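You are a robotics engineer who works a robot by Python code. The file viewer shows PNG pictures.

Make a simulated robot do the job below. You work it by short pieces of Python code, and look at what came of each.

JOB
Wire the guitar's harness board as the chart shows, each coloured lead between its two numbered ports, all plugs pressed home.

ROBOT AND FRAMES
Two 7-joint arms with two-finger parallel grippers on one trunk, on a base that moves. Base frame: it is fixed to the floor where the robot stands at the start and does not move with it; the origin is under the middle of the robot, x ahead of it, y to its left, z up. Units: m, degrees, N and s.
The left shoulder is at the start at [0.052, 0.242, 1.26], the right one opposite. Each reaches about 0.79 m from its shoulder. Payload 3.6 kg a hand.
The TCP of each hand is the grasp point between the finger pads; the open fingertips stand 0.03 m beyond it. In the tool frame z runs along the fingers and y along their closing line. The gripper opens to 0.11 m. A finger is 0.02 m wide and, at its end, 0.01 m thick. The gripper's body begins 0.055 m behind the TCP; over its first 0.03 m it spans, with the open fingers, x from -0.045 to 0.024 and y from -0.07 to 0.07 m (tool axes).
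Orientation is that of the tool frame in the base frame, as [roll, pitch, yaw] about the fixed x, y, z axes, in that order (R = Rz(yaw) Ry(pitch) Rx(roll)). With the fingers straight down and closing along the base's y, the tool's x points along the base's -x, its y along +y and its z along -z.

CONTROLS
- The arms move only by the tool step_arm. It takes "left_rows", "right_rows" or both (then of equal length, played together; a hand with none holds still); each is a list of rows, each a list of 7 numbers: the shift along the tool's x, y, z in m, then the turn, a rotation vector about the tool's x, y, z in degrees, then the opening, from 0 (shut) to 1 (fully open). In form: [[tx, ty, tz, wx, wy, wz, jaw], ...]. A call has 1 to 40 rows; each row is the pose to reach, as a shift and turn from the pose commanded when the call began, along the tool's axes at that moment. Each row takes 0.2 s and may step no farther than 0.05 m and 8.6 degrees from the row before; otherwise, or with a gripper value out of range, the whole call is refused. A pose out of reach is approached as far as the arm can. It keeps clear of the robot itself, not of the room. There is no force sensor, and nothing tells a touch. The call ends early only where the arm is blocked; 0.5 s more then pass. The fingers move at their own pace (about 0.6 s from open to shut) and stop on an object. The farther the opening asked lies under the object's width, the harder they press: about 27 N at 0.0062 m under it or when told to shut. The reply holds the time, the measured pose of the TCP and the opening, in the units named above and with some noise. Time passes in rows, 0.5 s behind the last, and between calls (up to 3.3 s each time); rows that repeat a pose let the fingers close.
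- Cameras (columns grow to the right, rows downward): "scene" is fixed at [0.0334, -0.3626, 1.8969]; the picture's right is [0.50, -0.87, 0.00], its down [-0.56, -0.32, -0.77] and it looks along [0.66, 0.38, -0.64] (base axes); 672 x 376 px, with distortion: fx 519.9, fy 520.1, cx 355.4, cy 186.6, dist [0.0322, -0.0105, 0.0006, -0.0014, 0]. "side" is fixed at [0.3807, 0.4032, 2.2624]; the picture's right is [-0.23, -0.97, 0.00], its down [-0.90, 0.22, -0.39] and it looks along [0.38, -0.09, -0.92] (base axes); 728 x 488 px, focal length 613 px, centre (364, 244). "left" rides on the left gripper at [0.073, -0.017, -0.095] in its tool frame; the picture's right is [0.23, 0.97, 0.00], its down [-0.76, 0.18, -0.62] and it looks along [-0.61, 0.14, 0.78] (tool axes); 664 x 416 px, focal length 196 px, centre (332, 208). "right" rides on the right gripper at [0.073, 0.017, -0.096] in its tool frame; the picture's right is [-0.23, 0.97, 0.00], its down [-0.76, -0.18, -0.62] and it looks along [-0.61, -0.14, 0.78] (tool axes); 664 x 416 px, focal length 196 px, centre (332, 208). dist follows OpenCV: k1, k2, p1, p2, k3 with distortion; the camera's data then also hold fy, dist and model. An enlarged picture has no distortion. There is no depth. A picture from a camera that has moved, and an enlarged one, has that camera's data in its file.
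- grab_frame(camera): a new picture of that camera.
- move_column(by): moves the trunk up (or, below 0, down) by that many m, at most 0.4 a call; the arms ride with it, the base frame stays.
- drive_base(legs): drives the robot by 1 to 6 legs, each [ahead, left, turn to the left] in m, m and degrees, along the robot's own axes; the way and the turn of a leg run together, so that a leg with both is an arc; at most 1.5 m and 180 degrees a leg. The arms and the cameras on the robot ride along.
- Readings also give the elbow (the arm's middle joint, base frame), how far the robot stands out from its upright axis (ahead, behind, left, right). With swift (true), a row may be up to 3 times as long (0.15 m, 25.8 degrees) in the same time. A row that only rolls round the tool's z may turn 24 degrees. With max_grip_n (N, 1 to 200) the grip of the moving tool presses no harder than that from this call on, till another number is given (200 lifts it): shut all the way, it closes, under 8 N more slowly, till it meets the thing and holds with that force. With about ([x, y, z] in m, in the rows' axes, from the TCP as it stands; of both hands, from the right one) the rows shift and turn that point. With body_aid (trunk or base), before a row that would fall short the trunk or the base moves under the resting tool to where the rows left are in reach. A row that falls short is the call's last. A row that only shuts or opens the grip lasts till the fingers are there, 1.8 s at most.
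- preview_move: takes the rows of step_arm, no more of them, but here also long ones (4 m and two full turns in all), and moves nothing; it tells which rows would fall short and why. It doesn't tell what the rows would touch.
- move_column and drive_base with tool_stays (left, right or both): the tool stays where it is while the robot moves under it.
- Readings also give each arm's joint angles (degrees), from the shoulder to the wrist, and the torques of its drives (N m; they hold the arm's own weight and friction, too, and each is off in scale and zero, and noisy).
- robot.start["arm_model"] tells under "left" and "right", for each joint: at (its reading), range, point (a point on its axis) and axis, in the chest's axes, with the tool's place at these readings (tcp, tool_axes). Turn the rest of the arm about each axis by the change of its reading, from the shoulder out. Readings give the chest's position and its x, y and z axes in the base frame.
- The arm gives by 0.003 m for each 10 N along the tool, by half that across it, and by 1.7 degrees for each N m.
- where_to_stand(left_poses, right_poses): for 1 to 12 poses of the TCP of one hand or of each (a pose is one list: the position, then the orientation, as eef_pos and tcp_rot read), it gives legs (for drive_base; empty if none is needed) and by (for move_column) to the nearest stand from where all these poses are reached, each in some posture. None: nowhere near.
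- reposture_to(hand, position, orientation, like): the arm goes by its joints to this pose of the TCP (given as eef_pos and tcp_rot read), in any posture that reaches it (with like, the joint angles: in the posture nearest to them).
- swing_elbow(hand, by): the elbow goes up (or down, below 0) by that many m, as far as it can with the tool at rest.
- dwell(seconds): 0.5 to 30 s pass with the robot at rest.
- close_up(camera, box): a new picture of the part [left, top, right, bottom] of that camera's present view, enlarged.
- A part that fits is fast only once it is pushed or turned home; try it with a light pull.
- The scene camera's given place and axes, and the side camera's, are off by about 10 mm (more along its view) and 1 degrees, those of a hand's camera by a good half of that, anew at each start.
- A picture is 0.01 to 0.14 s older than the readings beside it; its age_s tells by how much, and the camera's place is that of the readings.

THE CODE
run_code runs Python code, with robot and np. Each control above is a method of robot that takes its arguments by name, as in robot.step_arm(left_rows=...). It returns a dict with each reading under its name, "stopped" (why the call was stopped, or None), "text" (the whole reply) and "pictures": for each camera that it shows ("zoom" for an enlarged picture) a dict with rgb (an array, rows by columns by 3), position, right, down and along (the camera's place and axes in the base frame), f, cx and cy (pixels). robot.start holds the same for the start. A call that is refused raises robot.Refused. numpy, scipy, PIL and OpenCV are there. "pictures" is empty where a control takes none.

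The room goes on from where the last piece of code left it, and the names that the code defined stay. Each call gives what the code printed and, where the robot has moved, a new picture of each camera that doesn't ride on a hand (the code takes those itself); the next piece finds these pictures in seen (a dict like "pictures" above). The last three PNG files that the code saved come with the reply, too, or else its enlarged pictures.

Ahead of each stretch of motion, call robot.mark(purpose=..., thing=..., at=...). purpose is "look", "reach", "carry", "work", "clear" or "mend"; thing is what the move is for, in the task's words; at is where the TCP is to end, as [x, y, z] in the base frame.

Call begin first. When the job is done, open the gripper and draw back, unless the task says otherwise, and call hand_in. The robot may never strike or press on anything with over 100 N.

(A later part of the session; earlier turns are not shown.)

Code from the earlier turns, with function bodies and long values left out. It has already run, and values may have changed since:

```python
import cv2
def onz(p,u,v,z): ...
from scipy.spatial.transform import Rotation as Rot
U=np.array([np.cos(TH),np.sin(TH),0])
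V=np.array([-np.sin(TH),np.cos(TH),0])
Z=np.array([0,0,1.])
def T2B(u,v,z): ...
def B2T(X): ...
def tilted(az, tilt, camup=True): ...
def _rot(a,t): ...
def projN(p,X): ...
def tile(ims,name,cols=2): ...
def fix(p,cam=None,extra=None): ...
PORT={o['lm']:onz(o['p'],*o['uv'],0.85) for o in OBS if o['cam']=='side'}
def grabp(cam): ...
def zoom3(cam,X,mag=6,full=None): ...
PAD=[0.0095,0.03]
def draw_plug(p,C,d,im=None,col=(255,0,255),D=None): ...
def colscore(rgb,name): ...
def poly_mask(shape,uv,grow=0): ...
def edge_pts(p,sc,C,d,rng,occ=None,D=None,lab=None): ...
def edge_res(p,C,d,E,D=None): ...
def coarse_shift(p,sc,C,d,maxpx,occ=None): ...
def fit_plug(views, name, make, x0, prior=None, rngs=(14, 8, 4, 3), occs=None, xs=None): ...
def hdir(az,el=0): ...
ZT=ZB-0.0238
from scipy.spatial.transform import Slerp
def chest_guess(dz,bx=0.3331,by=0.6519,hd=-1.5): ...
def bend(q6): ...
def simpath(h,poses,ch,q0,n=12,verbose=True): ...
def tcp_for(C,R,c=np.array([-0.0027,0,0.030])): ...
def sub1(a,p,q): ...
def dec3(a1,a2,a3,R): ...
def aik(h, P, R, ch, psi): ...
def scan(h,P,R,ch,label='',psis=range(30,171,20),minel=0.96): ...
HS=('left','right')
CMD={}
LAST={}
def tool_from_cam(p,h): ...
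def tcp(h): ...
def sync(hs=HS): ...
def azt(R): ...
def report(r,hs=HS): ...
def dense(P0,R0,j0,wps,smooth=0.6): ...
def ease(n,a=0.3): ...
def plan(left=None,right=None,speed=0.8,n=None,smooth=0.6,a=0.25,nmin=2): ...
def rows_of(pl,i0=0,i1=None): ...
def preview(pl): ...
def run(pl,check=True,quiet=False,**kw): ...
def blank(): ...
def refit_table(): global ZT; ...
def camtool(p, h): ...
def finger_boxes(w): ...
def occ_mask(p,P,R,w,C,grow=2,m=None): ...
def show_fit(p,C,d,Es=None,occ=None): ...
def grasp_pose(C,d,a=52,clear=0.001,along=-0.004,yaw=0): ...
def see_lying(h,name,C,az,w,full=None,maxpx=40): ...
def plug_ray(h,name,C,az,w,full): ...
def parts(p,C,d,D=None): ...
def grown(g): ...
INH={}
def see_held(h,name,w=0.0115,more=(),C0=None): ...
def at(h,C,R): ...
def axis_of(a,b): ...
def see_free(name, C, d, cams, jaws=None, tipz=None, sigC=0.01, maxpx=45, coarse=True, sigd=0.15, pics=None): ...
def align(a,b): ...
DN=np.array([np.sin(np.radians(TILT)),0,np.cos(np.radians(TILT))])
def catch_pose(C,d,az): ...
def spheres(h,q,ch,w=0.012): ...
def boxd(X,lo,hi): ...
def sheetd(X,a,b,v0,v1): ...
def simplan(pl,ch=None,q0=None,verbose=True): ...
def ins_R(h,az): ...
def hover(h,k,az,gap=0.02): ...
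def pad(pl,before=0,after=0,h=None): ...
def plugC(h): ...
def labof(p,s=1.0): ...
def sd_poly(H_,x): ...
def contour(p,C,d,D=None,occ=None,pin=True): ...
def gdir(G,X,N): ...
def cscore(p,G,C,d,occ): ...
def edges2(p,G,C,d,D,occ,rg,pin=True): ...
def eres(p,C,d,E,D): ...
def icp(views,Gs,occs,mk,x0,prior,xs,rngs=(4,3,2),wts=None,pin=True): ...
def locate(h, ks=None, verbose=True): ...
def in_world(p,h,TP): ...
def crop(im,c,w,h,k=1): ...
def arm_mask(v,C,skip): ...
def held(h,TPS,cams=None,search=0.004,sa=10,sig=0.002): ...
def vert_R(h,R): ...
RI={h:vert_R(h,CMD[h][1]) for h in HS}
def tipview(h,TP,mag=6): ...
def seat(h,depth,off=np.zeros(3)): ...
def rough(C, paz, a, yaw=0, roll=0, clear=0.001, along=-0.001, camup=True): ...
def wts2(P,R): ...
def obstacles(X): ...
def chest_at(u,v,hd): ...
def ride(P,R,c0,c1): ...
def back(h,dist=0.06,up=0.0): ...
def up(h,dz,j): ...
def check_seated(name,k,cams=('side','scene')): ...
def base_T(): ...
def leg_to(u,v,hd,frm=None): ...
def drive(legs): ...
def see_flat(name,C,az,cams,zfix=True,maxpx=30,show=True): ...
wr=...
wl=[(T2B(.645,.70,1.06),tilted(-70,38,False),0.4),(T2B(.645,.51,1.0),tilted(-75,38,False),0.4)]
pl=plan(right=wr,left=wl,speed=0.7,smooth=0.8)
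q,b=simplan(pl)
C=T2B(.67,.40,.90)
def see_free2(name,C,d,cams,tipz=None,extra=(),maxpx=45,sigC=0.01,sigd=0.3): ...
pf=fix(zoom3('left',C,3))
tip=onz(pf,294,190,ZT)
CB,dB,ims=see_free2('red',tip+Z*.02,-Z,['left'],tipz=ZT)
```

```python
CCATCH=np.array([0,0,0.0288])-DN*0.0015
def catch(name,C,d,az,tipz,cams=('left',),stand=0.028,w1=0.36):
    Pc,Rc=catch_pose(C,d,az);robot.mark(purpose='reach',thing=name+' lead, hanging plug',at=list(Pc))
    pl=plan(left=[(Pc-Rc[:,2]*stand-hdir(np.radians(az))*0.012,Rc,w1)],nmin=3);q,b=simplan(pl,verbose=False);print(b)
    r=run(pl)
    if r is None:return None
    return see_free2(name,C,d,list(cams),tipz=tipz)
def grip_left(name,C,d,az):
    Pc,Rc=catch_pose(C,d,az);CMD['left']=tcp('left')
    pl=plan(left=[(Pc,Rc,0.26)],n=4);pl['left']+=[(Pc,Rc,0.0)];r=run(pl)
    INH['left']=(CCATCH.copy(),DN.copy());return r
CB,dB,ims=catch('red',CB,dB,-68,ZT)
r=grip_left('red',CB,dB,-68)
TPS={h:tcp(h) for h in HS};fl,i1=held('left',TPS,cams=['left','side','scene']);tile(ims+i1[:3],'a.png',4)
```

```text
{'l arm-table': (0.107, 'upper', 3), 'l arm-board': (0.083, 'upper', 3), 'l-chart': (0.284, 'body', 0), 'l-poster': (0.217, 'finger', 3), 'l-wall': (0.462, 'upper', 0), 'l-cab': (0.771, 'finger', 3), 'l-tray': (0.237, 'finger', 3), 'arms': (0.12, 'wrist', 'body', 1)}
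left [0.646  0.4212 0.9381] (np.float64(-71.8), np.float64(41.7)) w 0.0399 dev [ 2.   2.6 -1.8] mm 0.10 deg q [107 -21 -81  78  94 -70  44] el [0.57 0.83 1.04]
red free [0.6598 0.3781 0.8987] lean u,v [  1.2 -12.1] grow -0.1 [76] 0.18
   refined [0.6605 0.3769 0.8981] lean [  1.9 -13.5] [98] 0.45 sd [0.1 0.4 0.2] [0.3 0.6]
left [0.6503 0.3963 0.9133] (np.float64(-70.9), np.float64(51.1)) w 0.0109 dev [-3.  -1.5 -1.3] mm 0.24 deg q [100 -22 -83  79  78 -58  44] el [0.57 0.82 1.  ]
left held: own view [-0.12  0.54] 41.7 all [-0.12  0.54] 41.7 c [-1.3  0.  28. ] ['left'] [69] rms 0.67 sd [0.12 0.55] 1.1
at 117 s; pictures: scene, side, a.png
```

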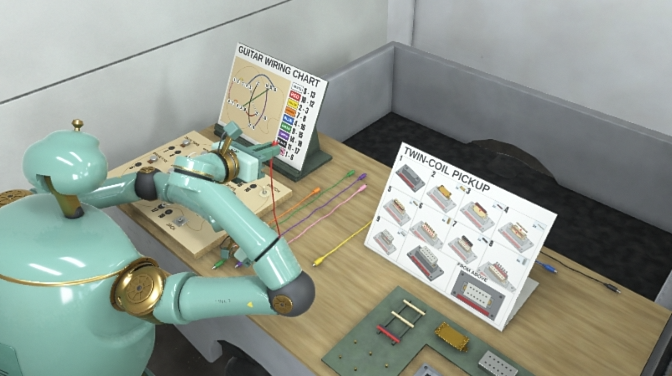

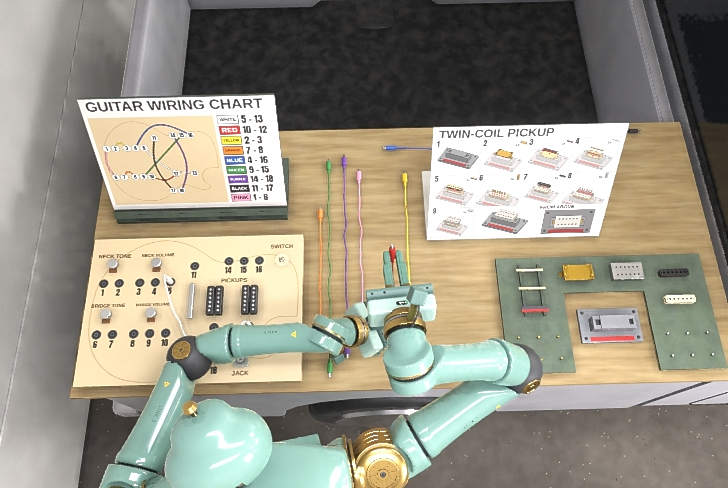

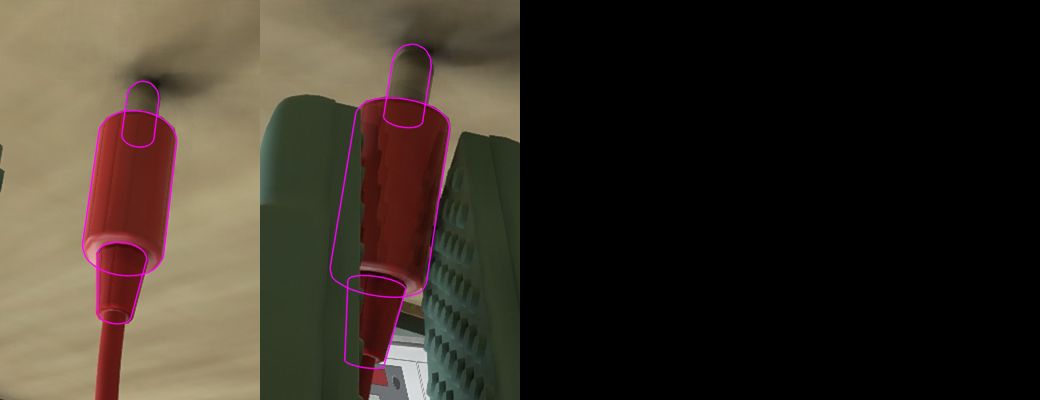

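```python
INH['left']=fl
AL=T2B(.83,.41,ZT+.0065);Rlay=tilted(-12,12)
wr=[at('right',T2B(.76,.41,1.12),tilted(0,58)),at('right',T2B(.82,.41,.96),tilted(-10,25)),at('right',AL+Z*.02,Rlay)+(None,1.5),at('right',AL,Rlay)+(None,3)]
wl=[at('left',T2B(.66,.42,.95),ins_R('left',-68)),at('left',T2B(.66,.55,.945),ins_R('left',-68))]
CMD['right']=((tcp('right')[0]+CMD['right'][0])/2,CMD['right'][1])
pl=plan(right=wr,left=wl,speed=0.85,smooth=0.8);n=len(pl['right']);pl['left']=pad(plan(left=wl,n=9)['left'],1,n-10,'left');q,b=simplan(pl)
robot.mark(purpose='carry',thing='red lead: lay its plug down for the slanted grip',at=list(wr[-1][0]))
if b['arms'][0]>0.03:r=run(pl)
tile([zoom3('right',AL,3)['rgb'],zoom3('side',T2B(.75,.47,.9),4)['rgb'][:416],zoom3('scene',T2B(.77,.45,.9),4)['rgb'],zoom3('left',T2B(.77,.45,.9),2)['rgb']],'a.png',2)
```

```text
rows 17 {'l arm-table': (0.068, 'upper', 0), 'l arm-board': (0.045, 'upper', 0), 'r arm-table': (0.09, 'upper', 16), 'r-poster': (0.083, 'cam', 16), 'r-tray': (0.079, 'upper', 16), 'arms': (0.067, 'wrist', 'body', 4)}
   left [109   5 -78 105  98 -75  46] err 0.0001 margin (2, 2) elbow [0.58 0.97 1.05]
   right [ 100   58  -69   99  121 -124  -77] err 0.0001 margin (11, 4) elbow [0.58 0.22 1.02]
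   plug distance [0.35 0.34 0.3  0.25 0.22 0.2  0.19 0.2  0.21 0.21 0.21 0.22 0.22 0.22
 0.23 0.23 0.23]
left [0.649  0.5667 0.9656] (np.float64(-68.3), np.float64(41.9)) w 0.0109 dev [-3.6 -1.5  0.6] mm 0.40 deg q [109   5 -78 106  98 -75  47] el [0.58 0.96 1.05]
right [0.8213 0.4097 0.9102] (np.float64(-11.7), np.float64(12.2)) w 0.0106 dev [-0.9 -2.   0.2] mm 0.34 deg q [ 100   58  -68  100  120 -124  -77] el [0.58 0.22 1.02]
at 121 s; pictures: scene, side, a.png
```

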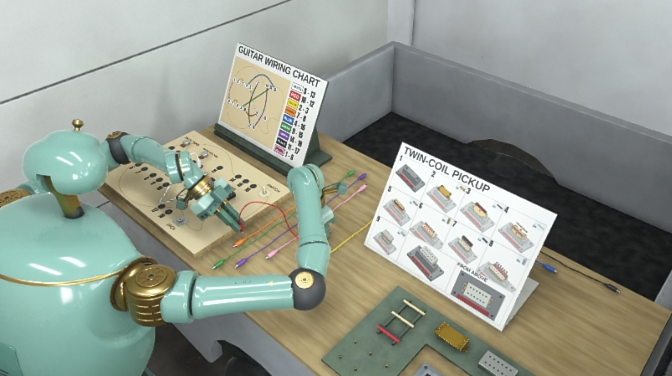

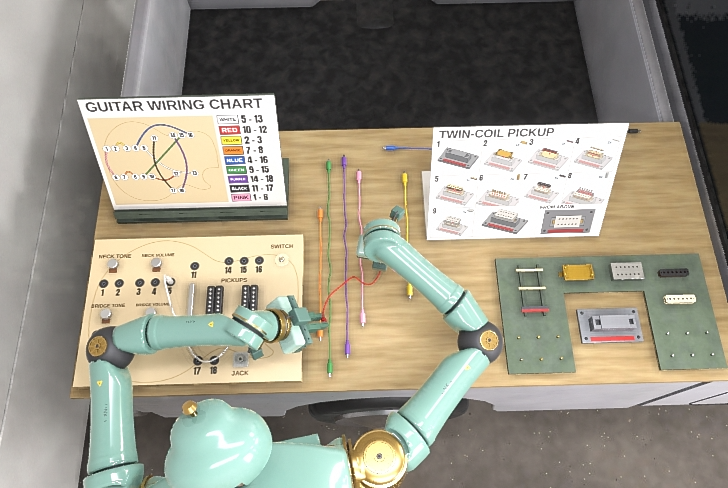

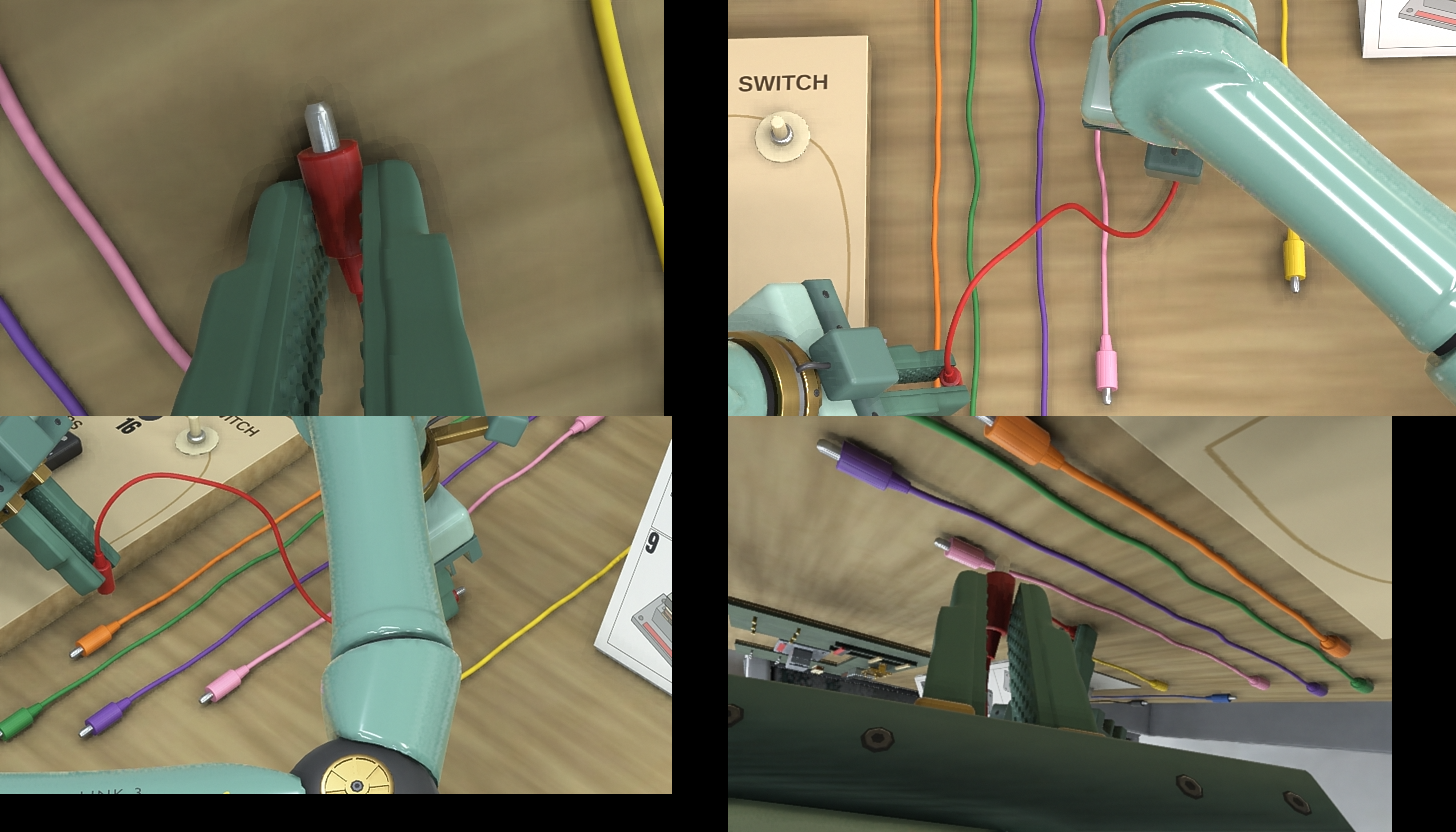

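```python
AL=T2B(.895,.41,ZT+.0063);Rlay=tilted(-18,12)
wr=[at('right',T2B(.86,.41,ZT+.009),tilted(-15,12)),at('right',AL,Rlay)];wl=[at('left',T2B(.65,.505,.915),ins_R('left',-68))]
pl=plan(right=wr,left=wl,n=5);r=run(pl)
tile([zoom3('side',T2B(.77,.47,.9),4)['rgb'][:416],zoom3('scene',T2B(.77,.45,.9),4)['rgb']],'a.png',2)
```

```text
left [0.6405 0.5203 0.9359] (np.float64(-68.3), np.float64(41.8)) w 0.0109 dev [-2.1 -2.8  0.8] mm 0.28 deg q [107  -3 -81 101  92 -73  50] el [0.58 0.92 1.03]
right [0.8871 0.4115 0.9093] (np.float64(-18.3), np.float64(11.9)) w 0.0106 dev [-0.3 -1.  -0.5] mm 0.19 deg q [ 101   47  -68   79  115 -124  -81] el [0.62 0.27 1.02]
at 123 s; pictures: scene, side, a.png
```

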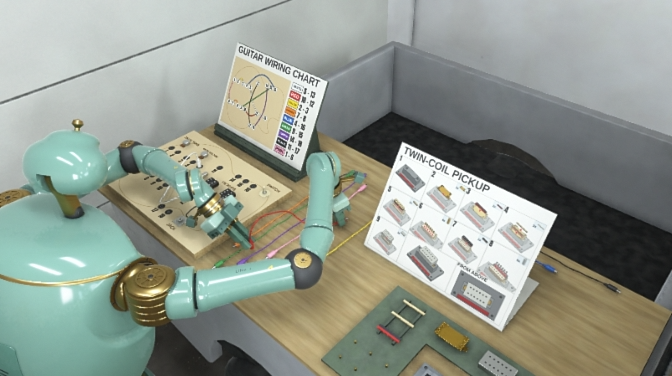

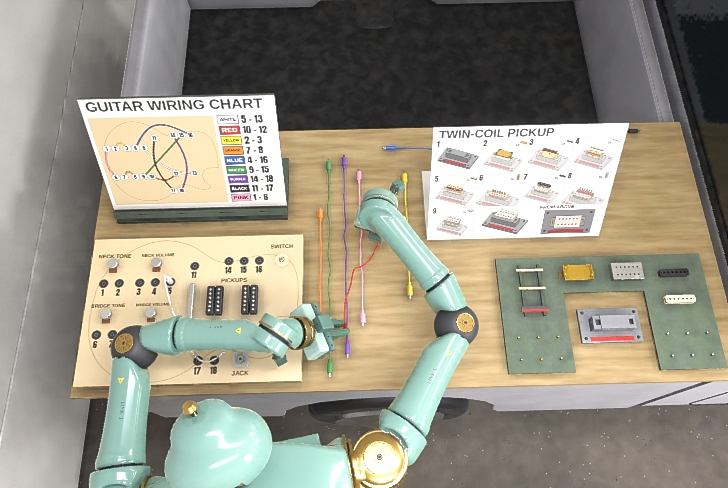

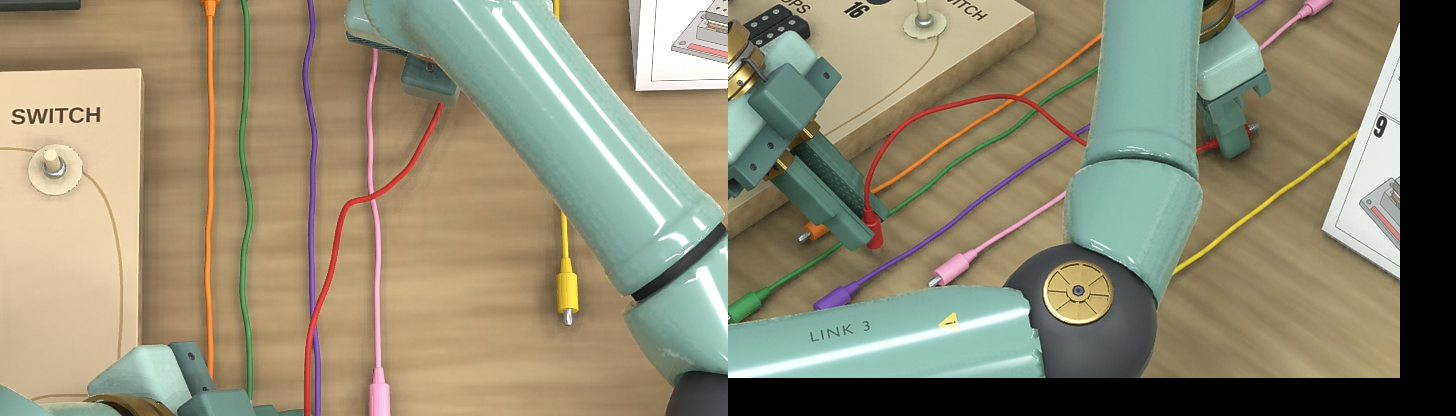

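```python
robot.mark(purpose='reach',thing='red lead: slanted grip on its plug',at=list(grasp_pose(AL,hdir(np.radians(-18)))[0]))
r=run({'right':[(*CMD['right'],0.17)]},check=False)
C_,az_,ims=see_flat('red',AL,np.radians(-18),['right','scene','left'],zfix=False)
tile([np.hstack(ims),zoom3('scene',T2B(.79,.45,.9),4)['rgb']],'a.png',1)
```

```text
right [0.8875 0.4115 0.9101] (np.float64(-18.6), np.float64(11.8)) w 0.0182 dev [ 0.1 -1.   0.2] mm 0.35 deg q [ 101   47  -68   79  115 -124  -81] el [0.62 0.27 1.02]
red flat [0.8884 0.4117 0.8835] az,el [-18.2   3.6] [53, 22, 49] 0.83
at 123 s; pictures: scene, side, a.png
```

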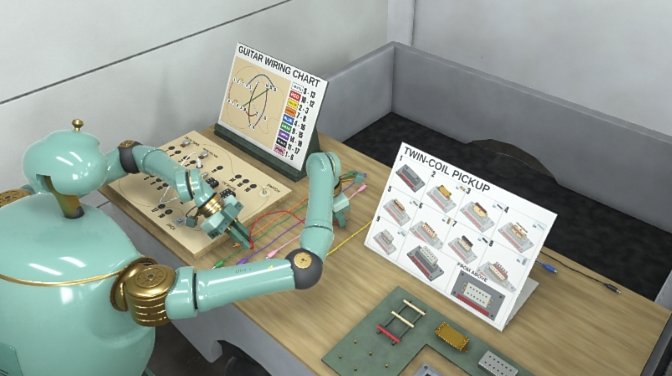

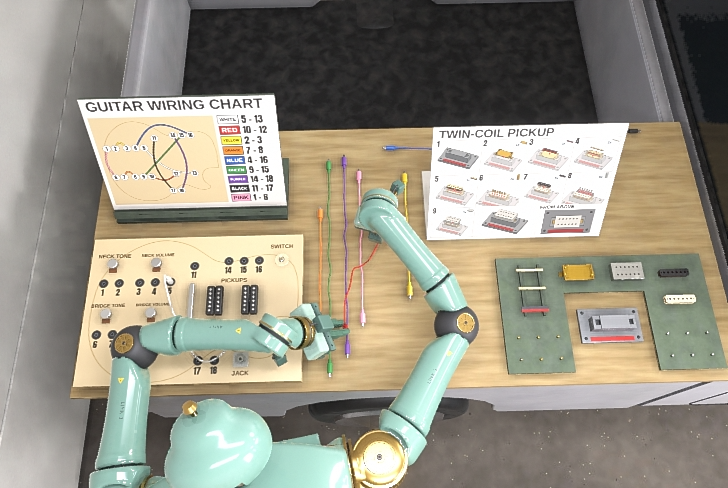

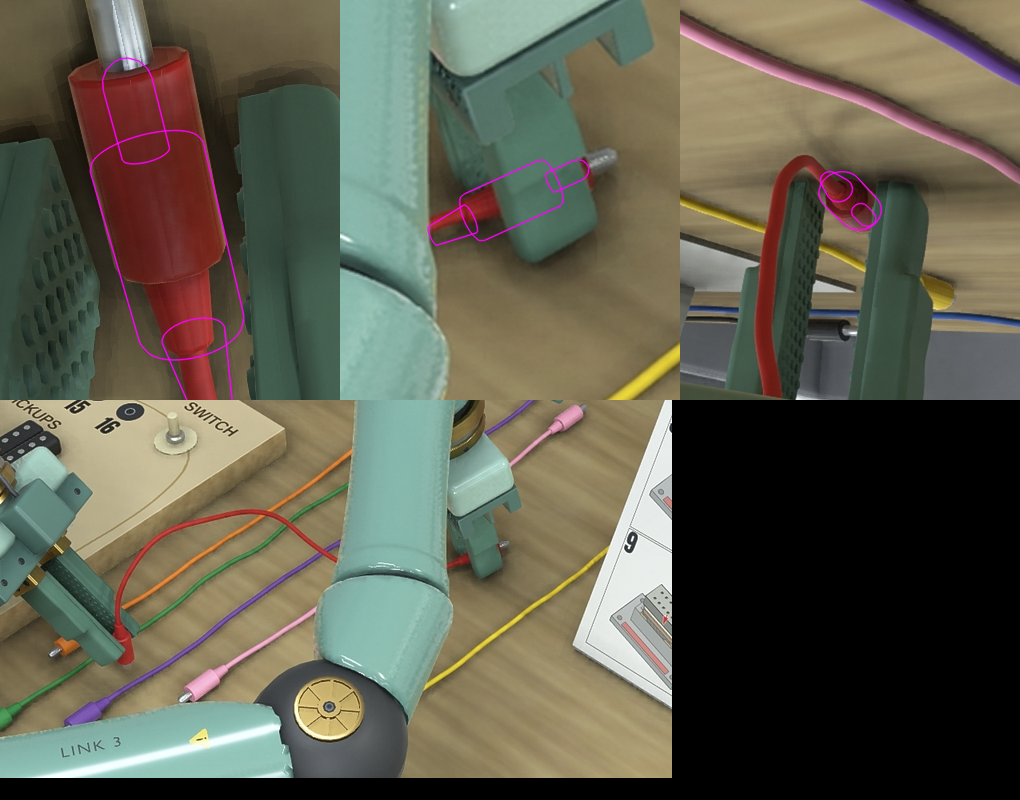

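```python
def grasp_pose(C,d,a=52,clear=0.0007,along=-0.004,yaw=0):
    az=np.degrees(np.arctan2(d@V,d@U));R=tilted(az+yaw,a);apex=np.r_[C[:2],ZT+clear]+d*along
    return apex-R@np.array([-0.0097,0,PAD[1]]),R
def see_own(name,C,az,h='right'):
    C=np.r_[C[:2],ZT+.006];C1,x,info,pf,oc=plug_ray(h,name,C,az,LAST[h+'_width'],grabp(h));az=x[2]
    x,info=icp([pf],[labof(pf)],[oc],lambda x:(np.r_[x[:2],C[2]],hdir(x[2]),grown(x[3])),[*C1[:2],az,0.0001],lambda x:[(x[3]-0.0001)/0.0002],[1e-3,1e-3,.05,1e-3],rngs=(3,2))
    C1=np.r_[x[:2],C[2]];print(name,'lying',B2T(C1),'shift',np.round(B2T(C1-C)*1000,1),'az',round(np.degrees(x[2]),1),'grow',round(x[3]*1e3,2),info['n'],round(info['rms'],2))
    return C1,x[2],crop(draw_plug(pf,C1,hdir(x[2])),projN(pf,C1),340,416)
CA,azA,im0=see_own('red',AL+hdir(np.radians(-18))*0.001,np.radians(-18))
Pg,Rg=grasp_pose(CA,hdir(azA),clear=0.002)
pl=plan(right=[(*grasp_pose(CA,hdir(azA),a=32,clear=0.0025,along=-0.008),0.2),(Pg,Rg,0.2)],speed=0.95);q,b=simplan(pl)
r=run(pl);CA,azA,im1=see_own('red',CA,azA);tile([im0,im1],'a.png')
```

```text
red lying [0.8971 0.4086 0.8841] shift [ 1.1 -1.   0. ] az -20.0 grow 0.13 [93] 0.47
rows 7 {'r arm-table': (0.055, 'upper', 6), 'r-poster': (0.056, 'cam', 0), 'r-tray': (0.056, 'upper', 6), 'arms': (0.048, 'body', 'wrist', 6)}
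   right [  90   57  -70  112   66 -109  -66] err 0.0 margin (32, 4) elbow [0.58 0.23 0.98]
right [0.8761 0.4141 0.9069] (np.float64(-20.1), np.float64(52.2)) w 0.0225 dev [-1.5 -1.6  1.4] mm 0.37 deg q [  90   57  -69  113   66 -109  -66] el [0.58 0.23 0.98]
red lying [0.8969 0.4085 0.8841] shift [-0.2 -0.1  0. ] az -19.9 grow 0.08 [106] 0.32
at 125 s; pictures: scene, side, a.png
```

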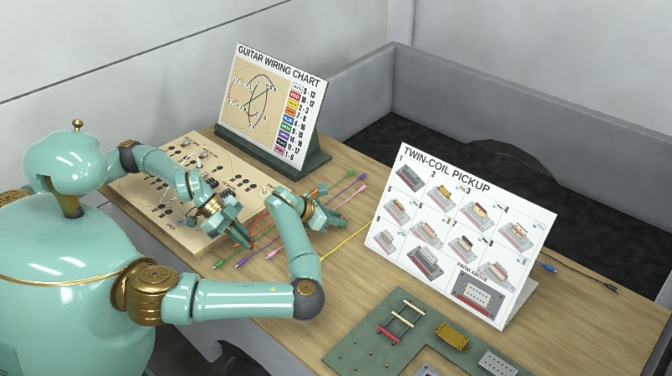

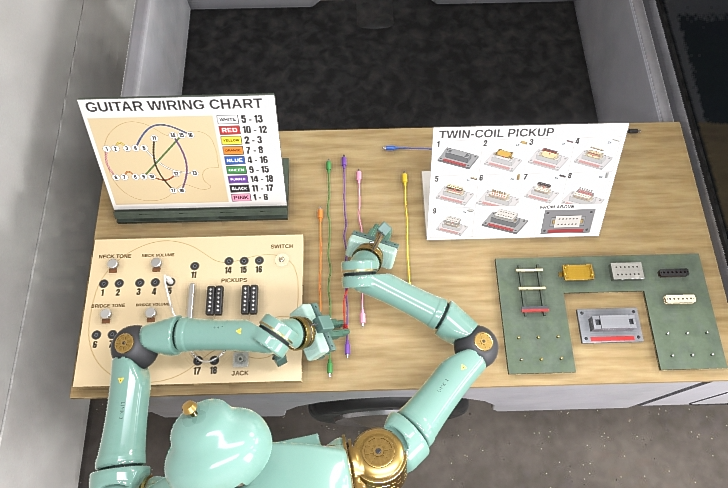

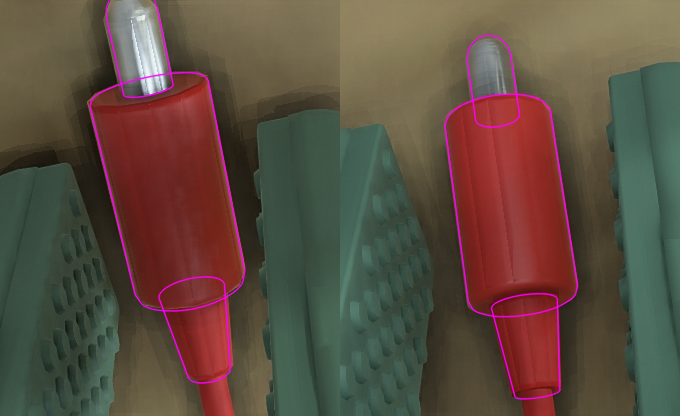

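```python
CMD['right']=tcp('right');Pg,Rg=grasp_pose(CA,hdir(azA),clear=0.0003)
r=run({'right':[(Pg,Rg,0.2),(Pg,Rg,0.18),(Pg,Rg,0.)]},check=False)
CNOM=np.array([-0.0036,0,0.0291]);INH['right']=(CNOM.copy(),DN.copy())
def lean(R,du=0,dv=0):
    # tip the cable end of an upright plug toward +u / +v
    return _rot(V,np.radians(du))@_rot(U,-np.radians(dv))@R
Rm=Slerp([0,1],Rot.from_matrix([Rg,lean(ins_R('right',95),20)]))
wr=[at('right',CA+Z*.04-U*.01,Rg),at('right',T2B(.84,.54,1.04),Rm(0.4).as_matrix()),at('right',T2B(.73,.76,1.04),Rm(1).as_matrix()),hover('right',12,95,0.025)]
wl=[at('left',T2B(.65,.53,.98),ins_R('left',-68)),at('left',T2B(.67,.70,1.05),lean(ins_R('left',-70),10)),at('left',T2B(.71,.92,1.04),lean(ins_R('left',-75),20)),hover('left',10,-80,0.025)]
pl=plan(left=wl,right=wr,speed=0.9,smooth=1.0);q,b=simplan(pl);blank()
```

```text
right [0.8784 0.4167 0.9037] (np.float64(-20.1), np.float64(51.9)) w 0.0105 dev [ 1.   1.1 -0.1] mm 0.27 deg q [  90   57  -70  112   66 -109  -66] el [0.58 0.23 0.99]
rows 26 {'l arm-board': (0.078, 'upper', 0), 'r arm-table': (0.054, 'upper', 0), 'r-poster': (0.086, 'finger', 0), 'r-tray': (0.056, 'upper', 0), 'arms': (0.048, 'box', 'wrist', 1)}
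   left [ 88  58 -50 111 144 -98  -7] err 0.0002 margin (1, 5) elbow [0.4  1.19 0.99]
   right [108  25 -75 108 118 -78  21] err 0.0002 margin (1, 5) elbow [0.66 0.38 1.04]
   plug distance [0.27 0.27 0.26 0.26 0.25 0.25 0.24 0.23 0.22 0.22 0.21 0.2  0.2  0.19
 0.19 0.18 0.18 0.18 0.17 0.16 0.14 0.13 0.12 0.11 0.11 0.11]
at 126 s; pictures: scene, side, a.png
```

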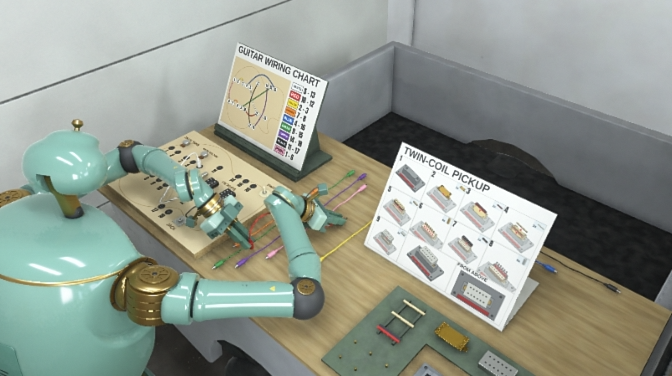

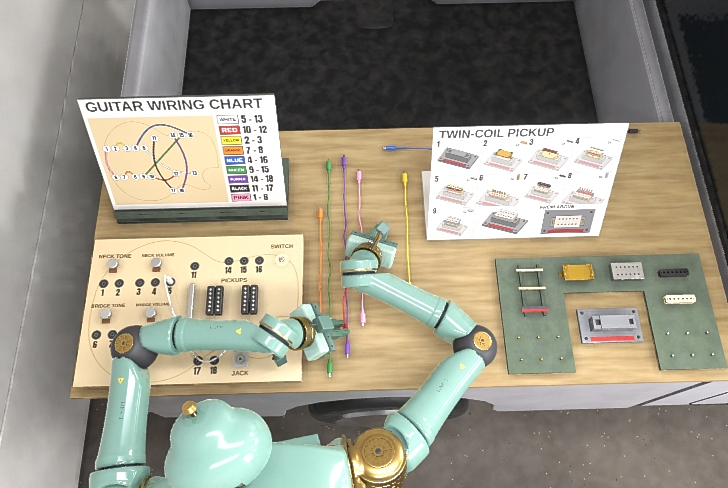

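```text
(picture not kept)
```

```python
Rm=Slerp([0,1],Rot.from_matrix([Rg,lean(ins_R('right',85),16)]))
wr=[at('right',CA+Z*.04-U*.01,Rg),at('right',T2B(.84,.54,1.03),Rm(0.4).as_matrix()),at('right',T2B(.73,.77,1.03),Rm(1).as_matrix()),hover('right',12,92,0.02)]
wl=[at('left',T2B(.65,.53,.98),ins_R('left',-68)),at('left',T2B(.67,.70,1.04),lean(ins_R('left',-65),8)),at('left',T2B(.71,.91,1.03),lean(ins_R('left',-62),16)),hover('left',10,-75,0.02)]
pl=plan(left=wl,right=wr,speed=0.9,smooth=1.0);q,b=simplan(pl)
robot.mark(purpose='carry',thing='red lead to ports 10 and 12',at=list(wr[-1][0]))
r=run(pl);TG={'left':10,'right':12}
TPS={h:locate(h) for h in HS}
fl,i1=held('left',TPS);fr,i2=held('right',TPS);tile(i1+i2,'a.png',4)
```

```text
rows 26 {'l arm-board': (0.078, 'upper', 0), 'r arm-table': (0.054, 'upper', 0), 'r-poster': (0.086, 'finger', 0), 'r-tray': (0.056, 'upper', 0), 'arms': (0.048, 'box', 'wrist', 1)}
   left [ 91  62 -56 114 140 -90  -6] err 0.0002 margin (14, 5) elbow [0.39 1.2  1.  ]
   right [109  26 -77 110 115 -76  25] err 0.0002 margin (11, 5) elbow [0.66 0.38 1.05]
   plug distance [0.27 0.27 0.26 0.26 0.25 0.25 0.24 0.23 0.22 0.22 0.21 0.2  0.19 0.19
 0.18 0.18 0.17 0.17 0.16 0.15 0.13 0.12 0.11 0.11 0.11 0.11]
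left [0.6441 0.9239 0.9652] (np.float64(-75.6), np.float64(41.4)) w 0.0109 dev [-2.2 -2.8  2.1] mm 0.53 deg q [ 91  61 -54 115 141 -92  -5] el [0.39 1.2  1.  ]
right [0.6633 0.7805 0.9636] (np.float64(92.8), np.float64(37.9)) w 0.0104 dev [ 1.3  1.1 -0.1] mm 0.53 deg q [112  26 -80 110 117 -74  23] el [0.66 0.38 1.06]
left ports [3, 4, 8, 9, 10, 11, 17, 18] corr [ 1.21 -0.01 -0.93] [-0.12  0.09  0.  ] maxres 0.5 vs cmd [-1.21 -1.41  2.33]
right ports [4, 11, 12, 14, 17, 18] corr [-0.74 -0.02 -1.15] [ 0.11 -0.04 -0.05] maxres 0.5 vs cmd [ 1.98 -0.17 -0.13]
left held: own view [0.01 0.48] 38.8 all [-0.2  1.9] 41.4 c [-2.3  0.  29.6] ['left', 'side', 'scene'] [58, 39, 63] rms 0.39 sd [0.11 0.07] 0.4
right held: own view [-0.16  0.2 ] 40.9 all [-0.16  0.3 ] 39.3 c [-3.9 -0.1 29.3] ['right', 'side'] [46, 31] rms 0.49 sd [0.1  0.26] 1.2
at 132 s; pictures: scene, side, a.png
```

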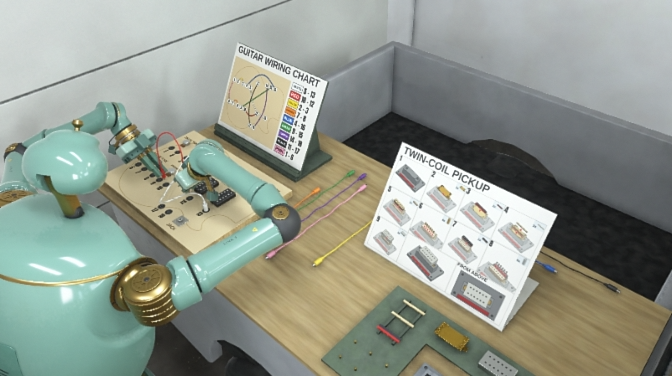

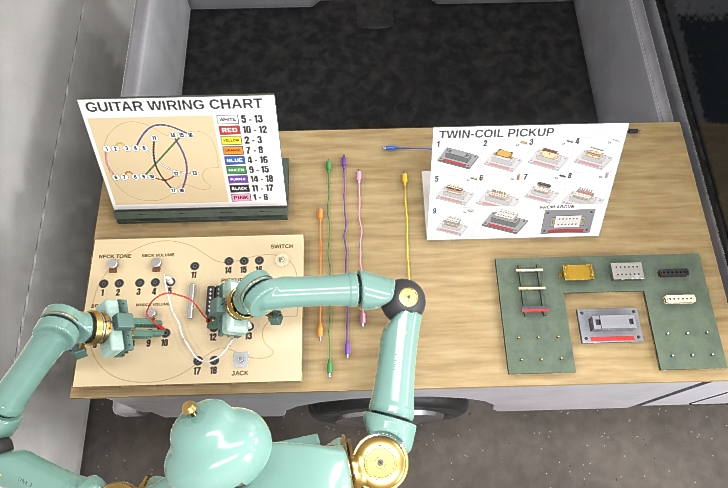

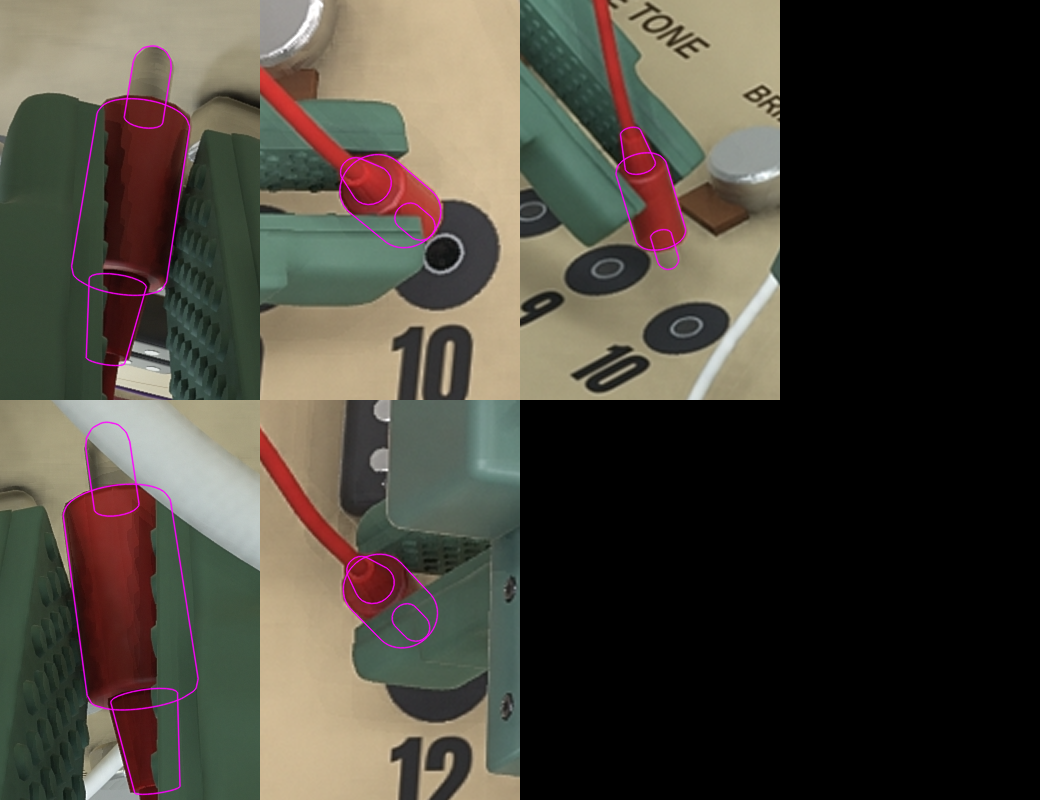

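```python
def tipoff(h,TP):
    P,R=TP;return B2T(P+R@(INH[h][0]+INH[h][1]*0.021)-PORT[TG[h]])*1000
def approach(hs,name):
    global TPS
    for h in hs:CMD[h]=TPS[h];RI[h]=vert_R(h,CMD[h][1])
    robot.mark(purpose='work',thing='%s lead: press plug into port %s'%(name,' and '.join(str(TG[h]) for h in hs)),at=list(seat(hs[-1],0.010)[0]))
    r=run(plan(**{h:[seat(h,-0.002)] for h in hs},n=4),check=False,quiet=True)
    for h in hs:TPS[h]=locate(h)
    return [tipview(h,TPS[h]) for h in hs]
def enter(hs):
    for h in hs:CMD[h]=TPS[h]
    r=run({h:[(*seat(h,x),0.) for x in(-0.001,0.001,0.0035,0.006)] for h in hs},check=False,quiet=True)
    for h in hs:TPS[h]=locate(h)
    return [tipview(h,TPS[h]) for h in hs]
def press(hs,xs=(0.009,0.012,0.015,0.017)):
    r=run({h:[(*seat(h,x),0.) for x in xs] for h in hs},check=False,quiet=True)
    for h in hs:TPS[h]=locate(h)
    return [tipview(h,TPS[h]) for h in hs]
INH['left']=fl;INH['right']=fr
i1=approach(HS,'red');i2=[]
if all(np.abs(tipoff(h,TPS[h])[:2]).max()<3 for h in HS):i2=enter(HS)
tile(i1+i2,'a.png',4)
```

```text
left ports [3, 4, 8, 9, 10, 11, 17, 18] corr [ 1.46  0.99 -0.24] [ 0.05  0.02 -0.02] maxres 0.4 vs cmd [ 1.56 -1.01  0.57]
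right ports [11, 12, 14, 17, 18] corr [-0.06 -1.77 -0.63] [ 0.07 -0.04 -0.02] maxres 0.3 vs cmd [-0.61  1.21 -0.37]
left tip vs port [ 1.4  -1.15  2.62] lean [-0.2 -0.2]
right tip vs port [-0.39  1.25  1.65] lean [0.3 0.1]
left ports [3, 4, 8, 9, 10, 11, 17, 18] corr [ 0.97 -0.67  0.34] [-0.01  0.04 -0.01] maxres 0.5 vs cmd [-0.2   0.35  2.32]
right ports [4, 11, 12, 14, 17, 18] corr [ 0.15  0.25 -1.04] [ 0.07 -0.05  0.  ] maxres 0.4 vs cmd [-0.39 -0.44  1.43]
left tip vs port [-0.04  0.17 -3.57] lean [ 0.2 -0.3]
right tip vs port [ 0.09  0.03 -4.32] lean [0.5 0.6]
at 134 s; pictures: scene, side, a.png
```

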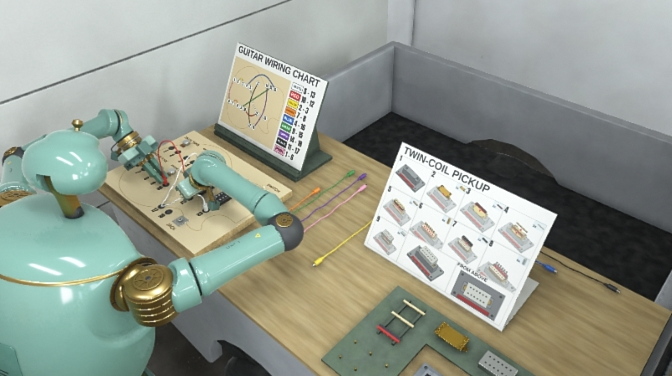

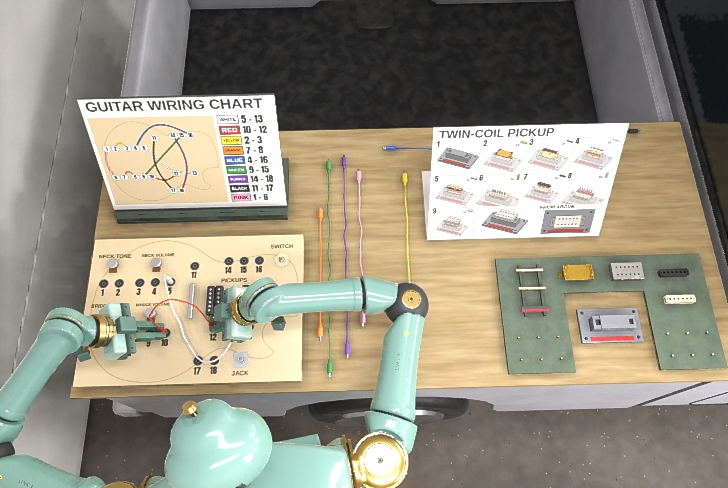

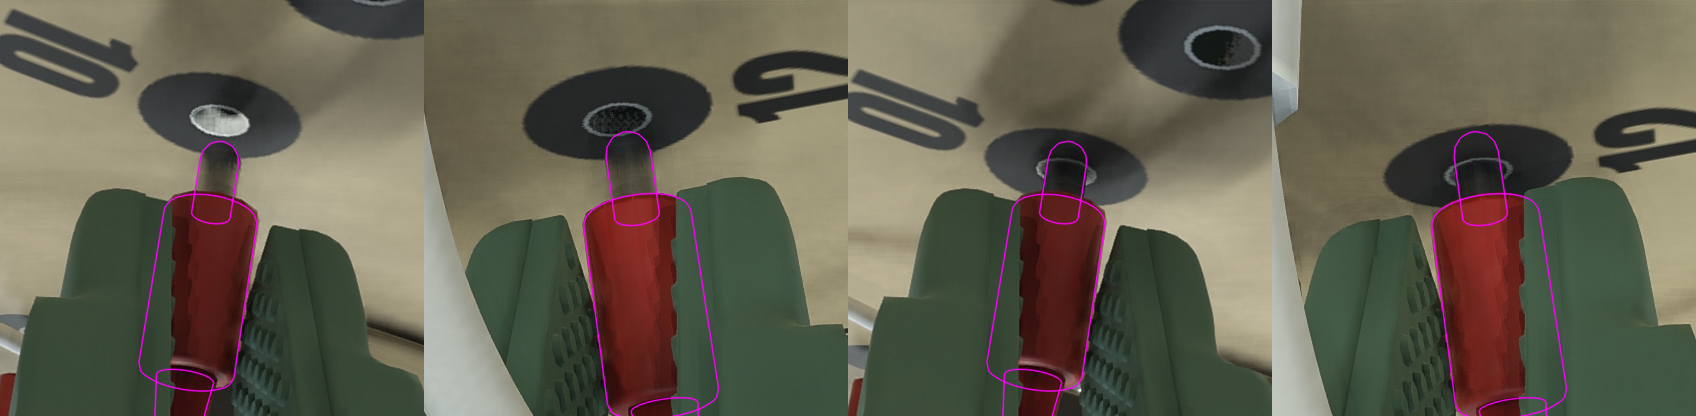

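```python
i1=press(HS);i2=[]
if all(tipoff(h,TPS[h])[2]<-9.55 for h in HS):i2=press(HS,(0.012,0.0078))
tile(i1+i2,'a.png',4)
```

```text
left ports [3, 4, 8, 9, 11, 17, 18] corr [ 1.35  1.51 -0.18] [0.06 0.01 0.07] maxres 0.5 vs cmd [-0.53  0.54  7.14]
right ports [4, 11, 14, 17, 18] corr [ 0.11 -0.5  -0.78] [ 0.04  0.01 -0.03] maxres 0.4 vs cmd [-0.43 -0.52  6.71]
left tip vs port [ 0.    0.07 -9.55] lean [ 0.7 -0.7]
right tip vs port [ 0.07  0.14 -9.95] lean [0.5 0.9]
at 135 s; pictures: scene, side, a.png
```

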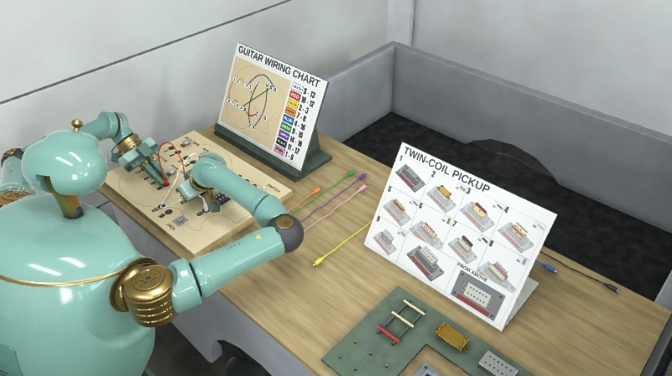

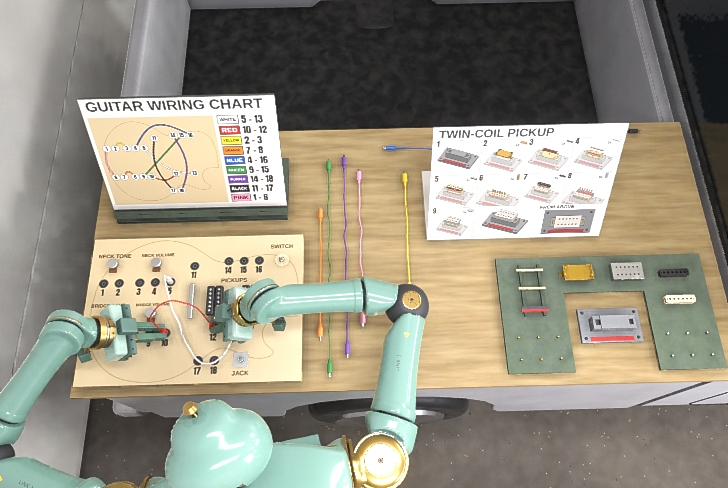

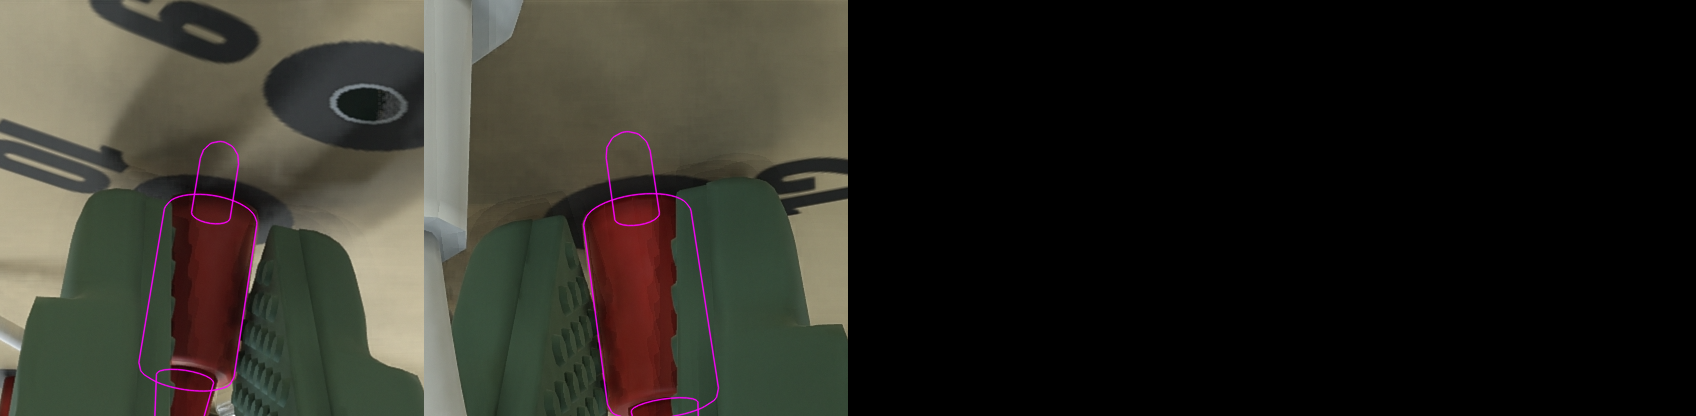

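```python
i1=press(['left'],(0.0188,));i2=press(HS,(0.012,0.0078));tile(i1+i2,'a.png',3)
```

```text
left ports [3, 4, 8, 9, 11, 17, 18] corr [1.28 0.39 0.38] [ 0.02 -0.12 -0.08] maxres 0.4 vs cmd [-0.64  0.66  8.82]
left tip vs port [ 0.04  0.03 -9.57] lean [ 0.8 -0.9]
left ports [3, 8] corr [0.78 2.44 0.76] [-0.03 -0.01  0.02] maxres 0.1 vs cmd [-0.01 -0.28 -2.12]
right ports [4, 11, 14, 17, 18] corr [-0.26 -0.96  0.53] [ 0.01 -0.   -0.01] maxres 0.2 vs cmd [-0.07  0.07 -2.  ]
left tip vs port [ 0.21 -0.06 -9.99] lean [0.2 0.3]
right tip vs port [ 0.15 -0.09 -9.89] lean [ 0.2 -0.2]
at 137 s; pictures: scene, side, a.png
```

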